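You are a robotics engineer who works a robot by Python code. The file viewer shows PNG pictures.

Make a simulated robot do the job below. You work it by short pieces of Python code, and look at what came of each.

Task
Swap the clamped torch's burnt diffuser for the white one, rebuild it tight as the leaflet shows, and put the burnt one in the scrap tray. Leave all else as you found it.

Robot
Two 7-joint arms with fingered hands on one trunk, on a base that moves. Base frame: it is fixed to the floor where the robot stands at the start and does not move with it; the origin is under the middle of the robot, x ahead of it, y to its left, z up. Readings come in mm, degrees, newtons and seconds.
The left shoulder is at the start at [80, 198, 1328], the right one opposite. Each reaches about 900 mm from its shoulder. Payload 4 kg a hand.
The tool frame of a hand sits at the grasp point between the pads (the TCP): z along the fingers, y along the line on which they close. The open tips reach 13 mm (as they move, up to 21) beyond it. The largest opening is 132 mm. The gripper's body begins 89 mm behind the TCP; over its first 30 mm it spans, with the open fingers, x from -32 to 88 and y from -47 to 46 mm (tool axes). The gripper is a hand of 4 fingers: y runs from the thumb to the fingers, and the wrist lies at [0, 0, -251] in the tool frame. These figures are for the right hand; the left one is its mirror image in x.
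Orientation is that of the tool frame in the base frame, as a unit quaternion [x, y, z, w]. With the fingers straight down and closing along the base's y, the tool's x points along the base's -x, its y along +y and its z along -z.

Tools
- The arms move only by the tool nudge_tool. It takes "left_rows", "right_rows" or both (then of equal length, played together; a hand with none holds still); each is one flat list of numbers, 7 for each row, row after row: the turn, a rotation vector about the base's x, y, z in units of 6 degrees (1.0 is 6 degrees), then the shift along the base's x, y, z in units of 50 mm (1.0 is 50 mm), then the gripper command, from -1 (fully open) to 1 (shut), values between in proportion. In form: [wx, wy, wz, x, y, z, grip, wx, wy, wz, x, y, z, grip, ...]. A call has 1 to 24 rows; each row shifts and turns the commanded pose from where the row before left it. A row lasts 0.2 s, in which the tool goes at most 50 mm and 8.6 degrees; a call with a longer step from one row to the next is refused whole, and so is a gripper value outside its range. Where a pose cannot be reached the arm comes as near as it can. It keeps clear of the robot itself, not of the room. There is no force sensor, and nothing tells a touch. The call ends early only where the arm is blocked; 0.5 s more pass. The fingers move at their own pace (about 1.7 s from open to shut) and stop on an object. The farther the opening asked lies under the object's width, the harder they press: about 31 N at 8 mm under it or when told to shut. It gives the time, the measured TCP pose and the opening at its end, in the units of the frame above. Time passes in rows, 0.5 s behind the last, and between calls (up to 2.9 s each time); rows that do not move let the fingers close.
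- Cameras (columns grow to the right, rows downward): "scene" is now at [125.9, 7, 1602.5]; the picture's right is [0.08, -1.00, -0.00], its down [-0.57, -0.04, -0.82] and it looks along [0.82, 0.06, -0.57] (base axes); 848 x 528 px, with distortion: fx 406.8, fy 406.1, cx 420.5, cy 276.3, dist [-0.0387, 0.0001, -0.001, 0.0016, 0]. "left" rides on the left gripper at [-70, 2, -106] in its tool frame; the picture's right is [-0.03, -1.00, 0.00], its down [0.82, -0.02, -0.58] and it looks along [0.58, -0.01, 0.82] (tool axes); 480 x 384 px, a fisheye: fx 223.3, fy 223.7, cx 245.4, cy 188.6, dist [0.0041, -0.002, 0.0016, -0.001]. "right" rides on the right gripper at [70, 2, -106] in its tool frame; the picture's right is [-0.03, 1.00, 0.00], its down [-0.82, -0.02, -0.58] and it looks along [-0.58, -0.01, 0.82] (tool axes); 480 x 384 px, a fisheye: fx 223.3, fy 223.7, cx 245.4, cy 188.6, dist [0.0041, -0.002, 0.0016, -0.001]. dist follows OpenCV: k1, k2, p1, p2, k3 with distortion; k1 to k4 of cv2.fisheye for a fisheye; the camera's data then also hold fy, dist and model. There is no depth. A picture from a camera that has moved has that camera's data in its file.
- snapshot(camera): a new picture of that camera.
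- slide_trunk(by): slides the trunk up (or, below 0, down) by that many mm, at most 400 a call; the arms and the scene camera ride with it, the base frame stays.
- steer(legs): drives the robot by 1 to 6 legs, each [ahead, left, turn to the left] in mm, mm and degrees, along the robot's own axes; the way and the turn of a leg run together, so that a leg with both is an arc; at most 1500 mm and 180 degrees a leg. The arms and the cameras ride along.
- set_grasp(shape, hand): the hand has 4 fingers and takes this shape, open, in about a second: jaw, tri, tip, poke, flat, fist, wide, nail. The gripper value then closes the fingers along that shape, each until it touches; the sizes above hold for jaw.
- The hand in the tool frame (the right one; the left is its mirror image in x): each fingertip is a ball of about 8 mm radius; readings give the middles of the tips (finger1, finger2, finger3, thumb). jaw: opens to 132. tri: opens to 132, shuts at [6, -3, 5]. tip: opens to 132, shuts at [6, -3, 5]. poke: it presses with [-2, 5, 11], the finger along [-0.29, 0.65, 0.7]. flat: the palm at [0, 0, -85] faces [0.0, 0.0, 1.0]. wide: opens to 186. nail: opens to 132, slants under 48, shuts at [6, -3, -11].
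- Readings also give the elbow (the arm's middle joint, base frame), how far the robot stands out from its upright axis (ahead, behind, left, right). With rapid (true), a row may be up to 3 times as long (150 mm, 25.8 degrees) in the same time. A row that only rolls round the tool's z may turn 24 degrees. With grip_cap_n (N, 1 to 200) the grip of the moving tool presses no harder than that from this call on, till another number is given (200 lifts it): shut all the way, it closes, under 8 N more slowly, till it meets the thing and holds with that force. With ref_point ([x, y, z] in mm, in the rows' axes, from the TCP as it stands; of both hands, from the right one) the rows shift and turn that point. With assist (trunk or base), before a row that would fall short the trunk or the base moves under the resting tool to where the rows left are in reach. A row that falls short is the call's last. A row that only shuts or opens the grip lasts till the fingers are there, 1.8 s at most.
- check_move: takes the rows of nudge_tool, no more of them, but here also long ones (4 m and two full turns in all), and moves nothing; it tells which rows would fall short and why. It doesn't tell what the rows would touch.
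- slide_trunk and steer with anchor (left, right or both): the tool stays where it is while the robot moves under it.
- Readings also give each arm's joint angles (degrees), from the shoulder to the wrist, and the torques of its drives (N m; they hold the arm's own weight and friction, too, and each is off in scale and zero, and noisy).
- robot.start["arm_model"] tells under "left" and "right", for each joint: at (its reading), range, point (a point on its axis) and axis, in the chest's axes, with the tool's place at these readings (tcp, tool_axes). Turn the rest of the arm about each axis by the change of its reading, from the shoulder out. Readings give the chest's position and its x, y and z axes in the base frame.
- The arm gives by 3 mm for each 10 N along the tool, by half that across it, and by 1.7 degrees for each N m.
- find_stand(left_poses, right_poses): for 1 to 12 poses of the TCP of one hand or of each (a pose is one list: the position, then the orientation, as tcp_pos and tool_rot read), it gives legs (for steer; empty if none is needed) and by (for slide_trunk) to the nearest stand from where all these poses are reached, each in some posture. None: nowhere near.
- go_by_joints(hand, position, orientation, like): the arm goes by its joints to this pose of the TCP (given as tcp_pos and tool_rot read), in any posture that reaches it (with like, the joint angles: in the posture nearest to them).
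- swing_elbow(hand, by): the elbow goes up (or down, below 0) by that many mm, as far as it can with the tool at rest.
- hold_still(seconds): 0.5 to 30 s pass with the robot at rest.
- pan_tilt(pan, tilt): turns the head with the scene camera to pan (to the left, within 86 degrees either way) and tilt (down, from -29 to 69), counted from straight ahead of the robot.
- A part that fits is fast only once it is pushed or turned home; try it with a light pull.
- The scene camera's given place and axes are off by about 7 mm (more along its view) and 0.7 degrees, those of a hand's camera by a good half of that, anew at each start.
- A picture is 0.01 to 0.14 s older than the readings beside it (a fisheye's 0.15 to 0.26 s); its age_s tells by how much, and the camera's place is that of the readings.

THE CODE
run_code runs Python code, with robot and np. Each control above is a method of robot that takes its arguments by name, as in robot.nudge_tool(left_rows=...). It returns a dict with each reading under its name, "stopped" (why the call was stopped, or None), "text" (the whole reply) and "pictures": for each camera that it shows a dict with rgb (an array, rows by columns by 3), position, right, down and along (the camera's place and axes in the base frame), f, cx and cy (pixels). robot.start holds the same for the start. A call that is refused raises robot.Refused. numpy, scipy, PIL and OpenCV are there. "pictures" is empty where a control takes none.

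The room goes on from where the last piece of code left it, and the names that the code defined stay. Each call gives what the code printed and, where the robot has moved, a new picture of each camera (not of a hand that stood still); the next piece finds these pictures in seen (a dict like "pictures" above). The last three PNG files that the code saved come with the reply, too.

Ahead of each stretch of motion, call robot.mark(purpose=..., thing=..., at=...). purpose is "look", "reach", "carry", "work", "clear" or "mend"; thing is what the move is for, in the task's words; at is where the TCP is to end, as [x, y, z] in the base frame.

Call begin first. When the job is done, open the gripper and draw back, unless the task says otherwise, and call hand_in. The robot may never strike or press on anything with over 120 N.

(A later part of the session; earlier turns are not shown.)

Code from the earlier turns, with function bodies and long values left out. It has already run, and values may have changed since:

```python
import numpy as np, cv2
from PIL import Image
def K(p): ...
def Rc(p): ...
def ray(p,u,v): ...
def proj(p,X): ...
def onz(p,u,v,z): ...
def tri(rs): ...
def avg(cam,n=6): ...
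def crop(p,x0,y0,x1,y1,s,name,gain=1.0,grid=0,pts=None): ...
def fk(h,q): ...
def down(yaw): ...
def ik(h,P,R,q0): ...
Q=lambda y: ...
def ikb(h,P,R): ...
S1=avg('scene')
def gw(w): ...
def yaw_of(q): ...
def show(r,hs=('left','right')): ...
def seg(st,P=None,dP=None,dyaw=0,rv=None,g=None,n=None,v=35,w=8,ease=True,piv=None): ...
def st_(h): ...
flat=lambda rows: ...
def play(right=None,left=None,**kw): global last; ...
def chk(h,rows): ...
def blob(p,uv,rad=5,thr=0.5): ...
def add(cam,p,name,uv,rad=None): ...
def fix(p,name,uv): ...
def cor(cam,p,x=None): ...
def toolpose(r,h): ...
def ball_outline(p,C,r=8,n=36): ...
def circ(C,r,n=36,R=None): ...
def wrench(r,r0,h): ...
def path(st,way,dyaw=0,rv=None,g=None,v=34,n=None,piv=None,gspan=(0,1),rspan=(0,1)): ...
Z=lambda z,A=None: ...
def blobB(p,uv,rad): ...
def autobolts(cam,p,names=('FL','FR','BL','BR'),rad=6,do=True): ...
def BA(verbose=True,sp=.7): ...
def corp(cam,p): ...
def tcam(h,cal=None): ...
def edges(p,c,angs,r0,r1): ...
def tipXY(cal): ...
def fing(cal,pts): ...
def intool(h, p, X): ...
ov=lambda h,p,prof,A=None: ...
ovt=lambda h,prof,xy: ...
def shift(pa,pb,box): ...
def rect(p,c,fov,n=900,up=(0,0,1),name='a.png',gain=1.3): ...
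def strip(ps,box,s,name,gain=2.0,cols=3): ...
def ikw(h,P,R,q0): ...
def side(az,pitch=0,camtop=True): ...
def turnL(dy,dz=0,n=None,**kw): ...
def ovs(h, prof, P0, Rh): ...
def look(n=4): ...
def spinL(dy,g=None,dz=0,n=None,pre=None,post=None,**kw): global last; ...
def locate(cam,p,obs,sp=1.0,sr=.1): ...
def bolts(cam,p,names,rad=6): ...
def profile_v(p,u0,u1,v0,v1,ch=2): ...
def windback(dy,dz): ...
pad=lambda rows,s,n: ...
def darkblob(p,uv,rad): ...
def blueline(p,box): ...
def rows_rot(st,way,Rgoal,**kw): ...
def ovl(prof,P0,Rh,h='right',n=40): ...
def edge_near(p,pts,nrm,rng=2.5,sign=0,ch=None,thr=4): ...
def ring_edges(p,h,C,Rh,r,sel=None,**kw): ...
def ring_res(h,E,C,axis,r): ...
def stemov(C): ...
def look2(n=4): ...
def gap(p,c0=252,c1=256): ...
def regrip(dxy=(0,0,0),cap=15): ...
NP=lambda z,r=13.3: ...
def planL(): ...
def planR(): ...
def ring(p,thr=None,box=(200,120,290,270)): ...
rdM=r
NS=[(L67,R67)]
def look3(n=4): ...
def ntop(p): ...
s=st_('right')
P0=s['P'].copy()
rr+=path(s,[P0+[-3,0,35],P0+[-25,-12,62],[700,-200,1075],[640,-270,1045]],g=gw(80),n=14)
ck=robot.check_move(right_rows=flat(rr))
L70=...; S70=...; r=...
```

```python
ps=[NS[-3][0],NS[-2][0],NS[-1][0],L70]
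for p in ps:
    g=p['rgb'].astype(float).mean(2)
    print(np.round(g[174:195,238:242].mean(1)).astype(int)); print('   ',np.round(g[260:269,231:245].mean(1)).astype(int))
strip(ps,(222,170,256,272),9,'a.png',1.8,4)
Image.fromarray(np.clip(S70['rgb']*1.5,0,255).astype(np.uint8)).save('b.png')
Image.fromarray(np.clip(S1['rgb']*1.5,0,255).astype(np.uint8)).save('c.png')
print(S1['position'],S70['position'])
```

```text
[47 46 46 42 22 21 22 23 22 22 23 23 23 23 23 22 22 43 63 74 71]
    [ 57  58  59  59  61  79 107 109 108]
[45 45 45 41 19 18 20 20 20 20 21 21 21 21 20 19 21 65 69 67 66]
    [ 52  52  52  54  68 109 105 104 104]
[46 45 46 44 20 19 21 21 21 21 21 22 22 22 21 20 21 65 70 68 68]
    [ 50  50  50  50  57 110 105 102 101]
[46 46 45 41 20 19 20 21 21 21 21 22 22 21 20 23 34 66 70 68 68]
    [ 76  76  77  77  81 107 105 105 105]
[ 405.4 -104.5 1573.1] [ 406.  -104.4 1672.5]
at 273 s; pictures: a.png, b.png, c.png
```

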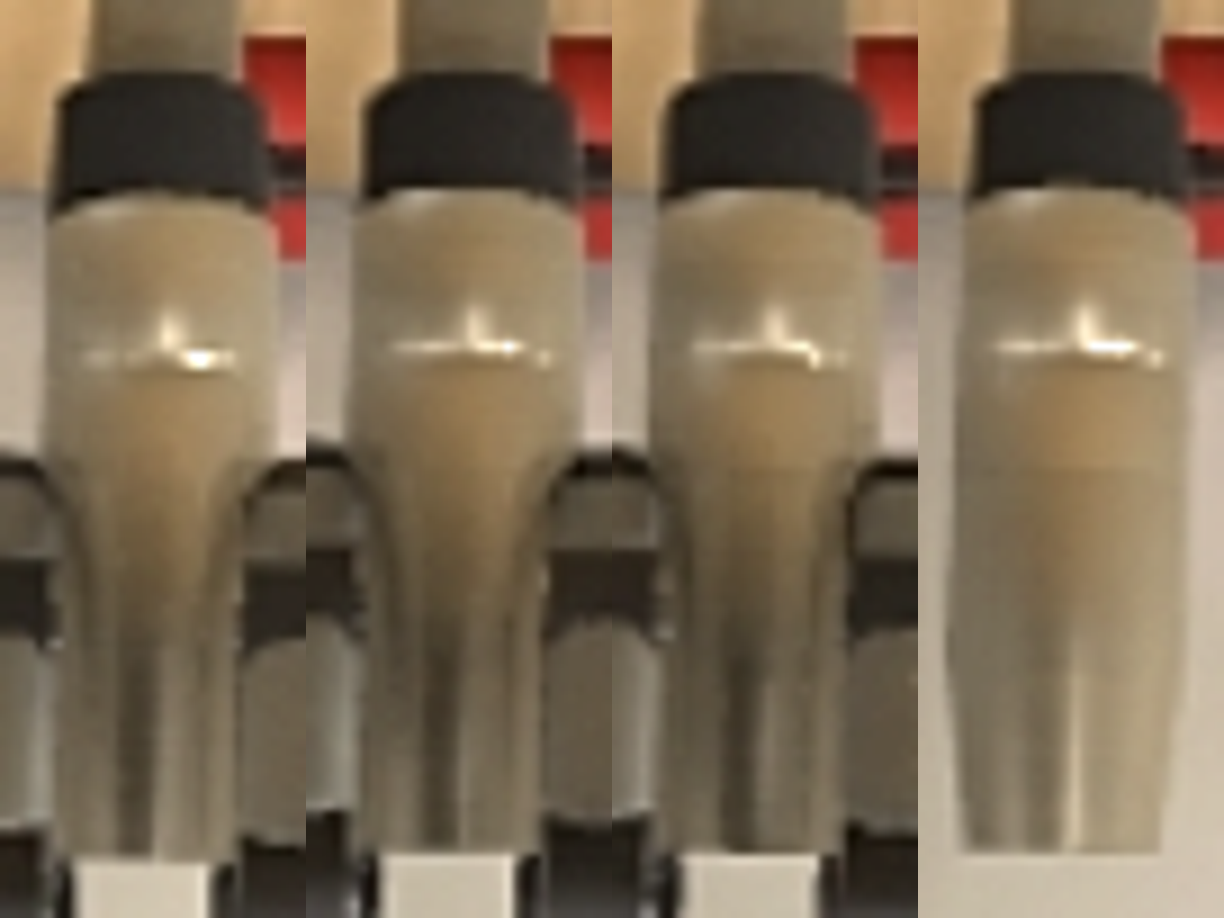

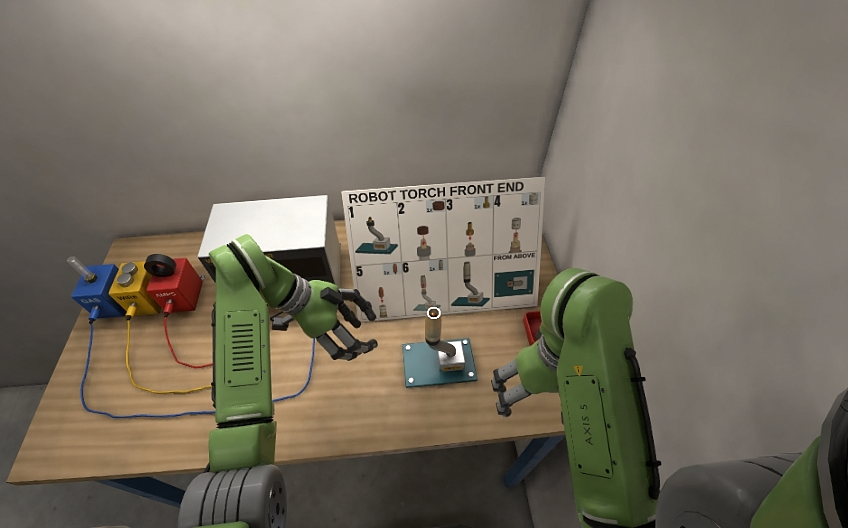

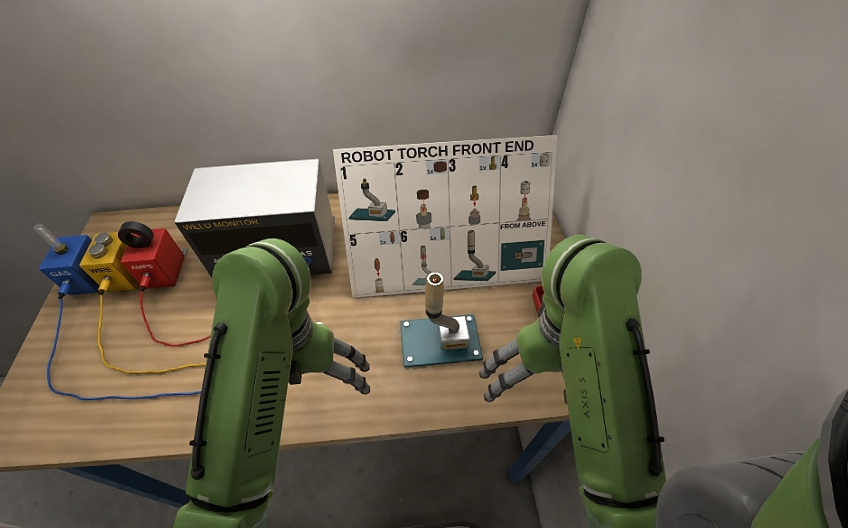

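```python
s=st_('left'); rl=seg(s,P=[655,110,1045],g=gw(80),n=8)
ck=robot.check_move(left_rows=flat(rl)); print(ck['text'])
if 'every row is in reach' in ck['text']:
    robot.mark(purpose='clear',thing='torch',at=list(s['P']))
    r=play(left=(s,rl))
    L71=avg('left',5); S71=avg('scene',3); R71=avg('right',4)
    c=cor('left',L71); u,v=proj(c,[[830,-385,870]]); print(u,v)
    crop(L71,200,130,360,290,6,'a.png',1.8)
    crop(R71,130,170,240,270,7,'b.png',2.0)
```

```text
every row is in reach
left fingertips at the last pose, as now bent (base frame): [[624.0, 119.0, 1032.0], [628.0, 89.0, 1052.0], [683.0, 96.0, 1052.0], [680.0, 126.0, 1031.0]]
left t 274.8 pos [654.2, 111.0, 1047.5] cmd [ 655.  110. 1045.] yaw 97.2 z [  4.07 -32.57 -46.97] w 78.8
   tips [[-17.9, 47.9, 5.3], [18.4, 47.6, 5.2], [18.6, -46.8, 5.2], [-18.0, -46.4, 6.1]] 
   q [22.5, -39.7, 77.3, 71.5, 142.2, 164.7, -81.7] tau [0.56, 5.55, 10.87, 5.85, 0.39, 0.54, 0.09]
276.59046881830176 190.95525443623262
at 275 s; pictures: scene, left, a.png, b.png
```

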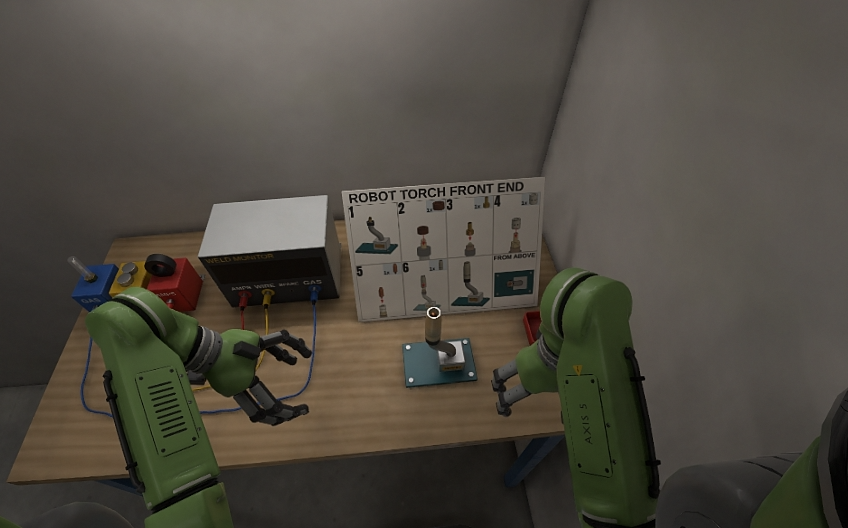

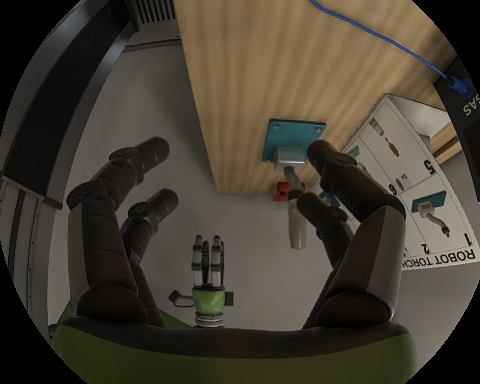

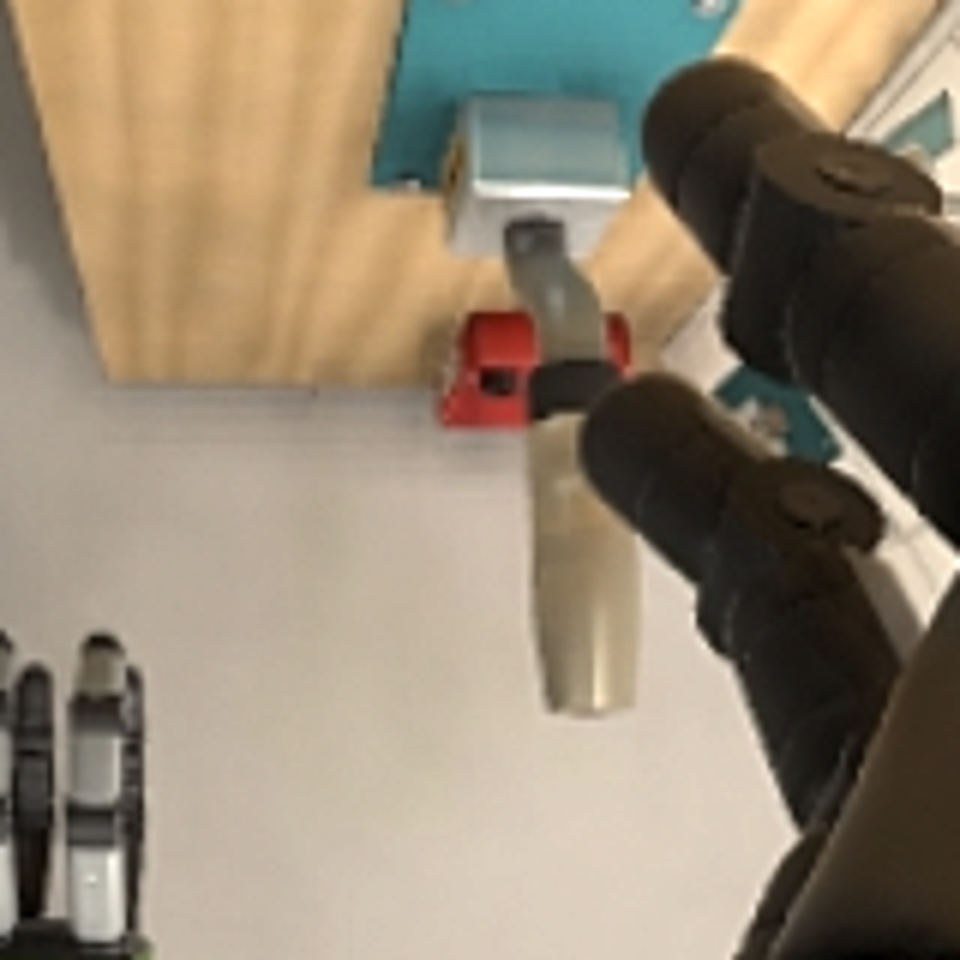

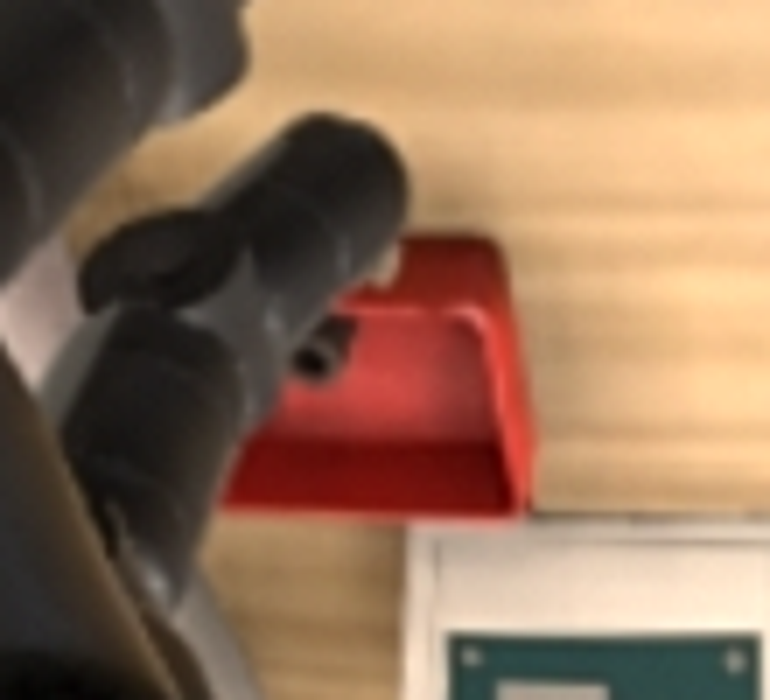

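Request:
hand_in()

```text
Handed in.
```

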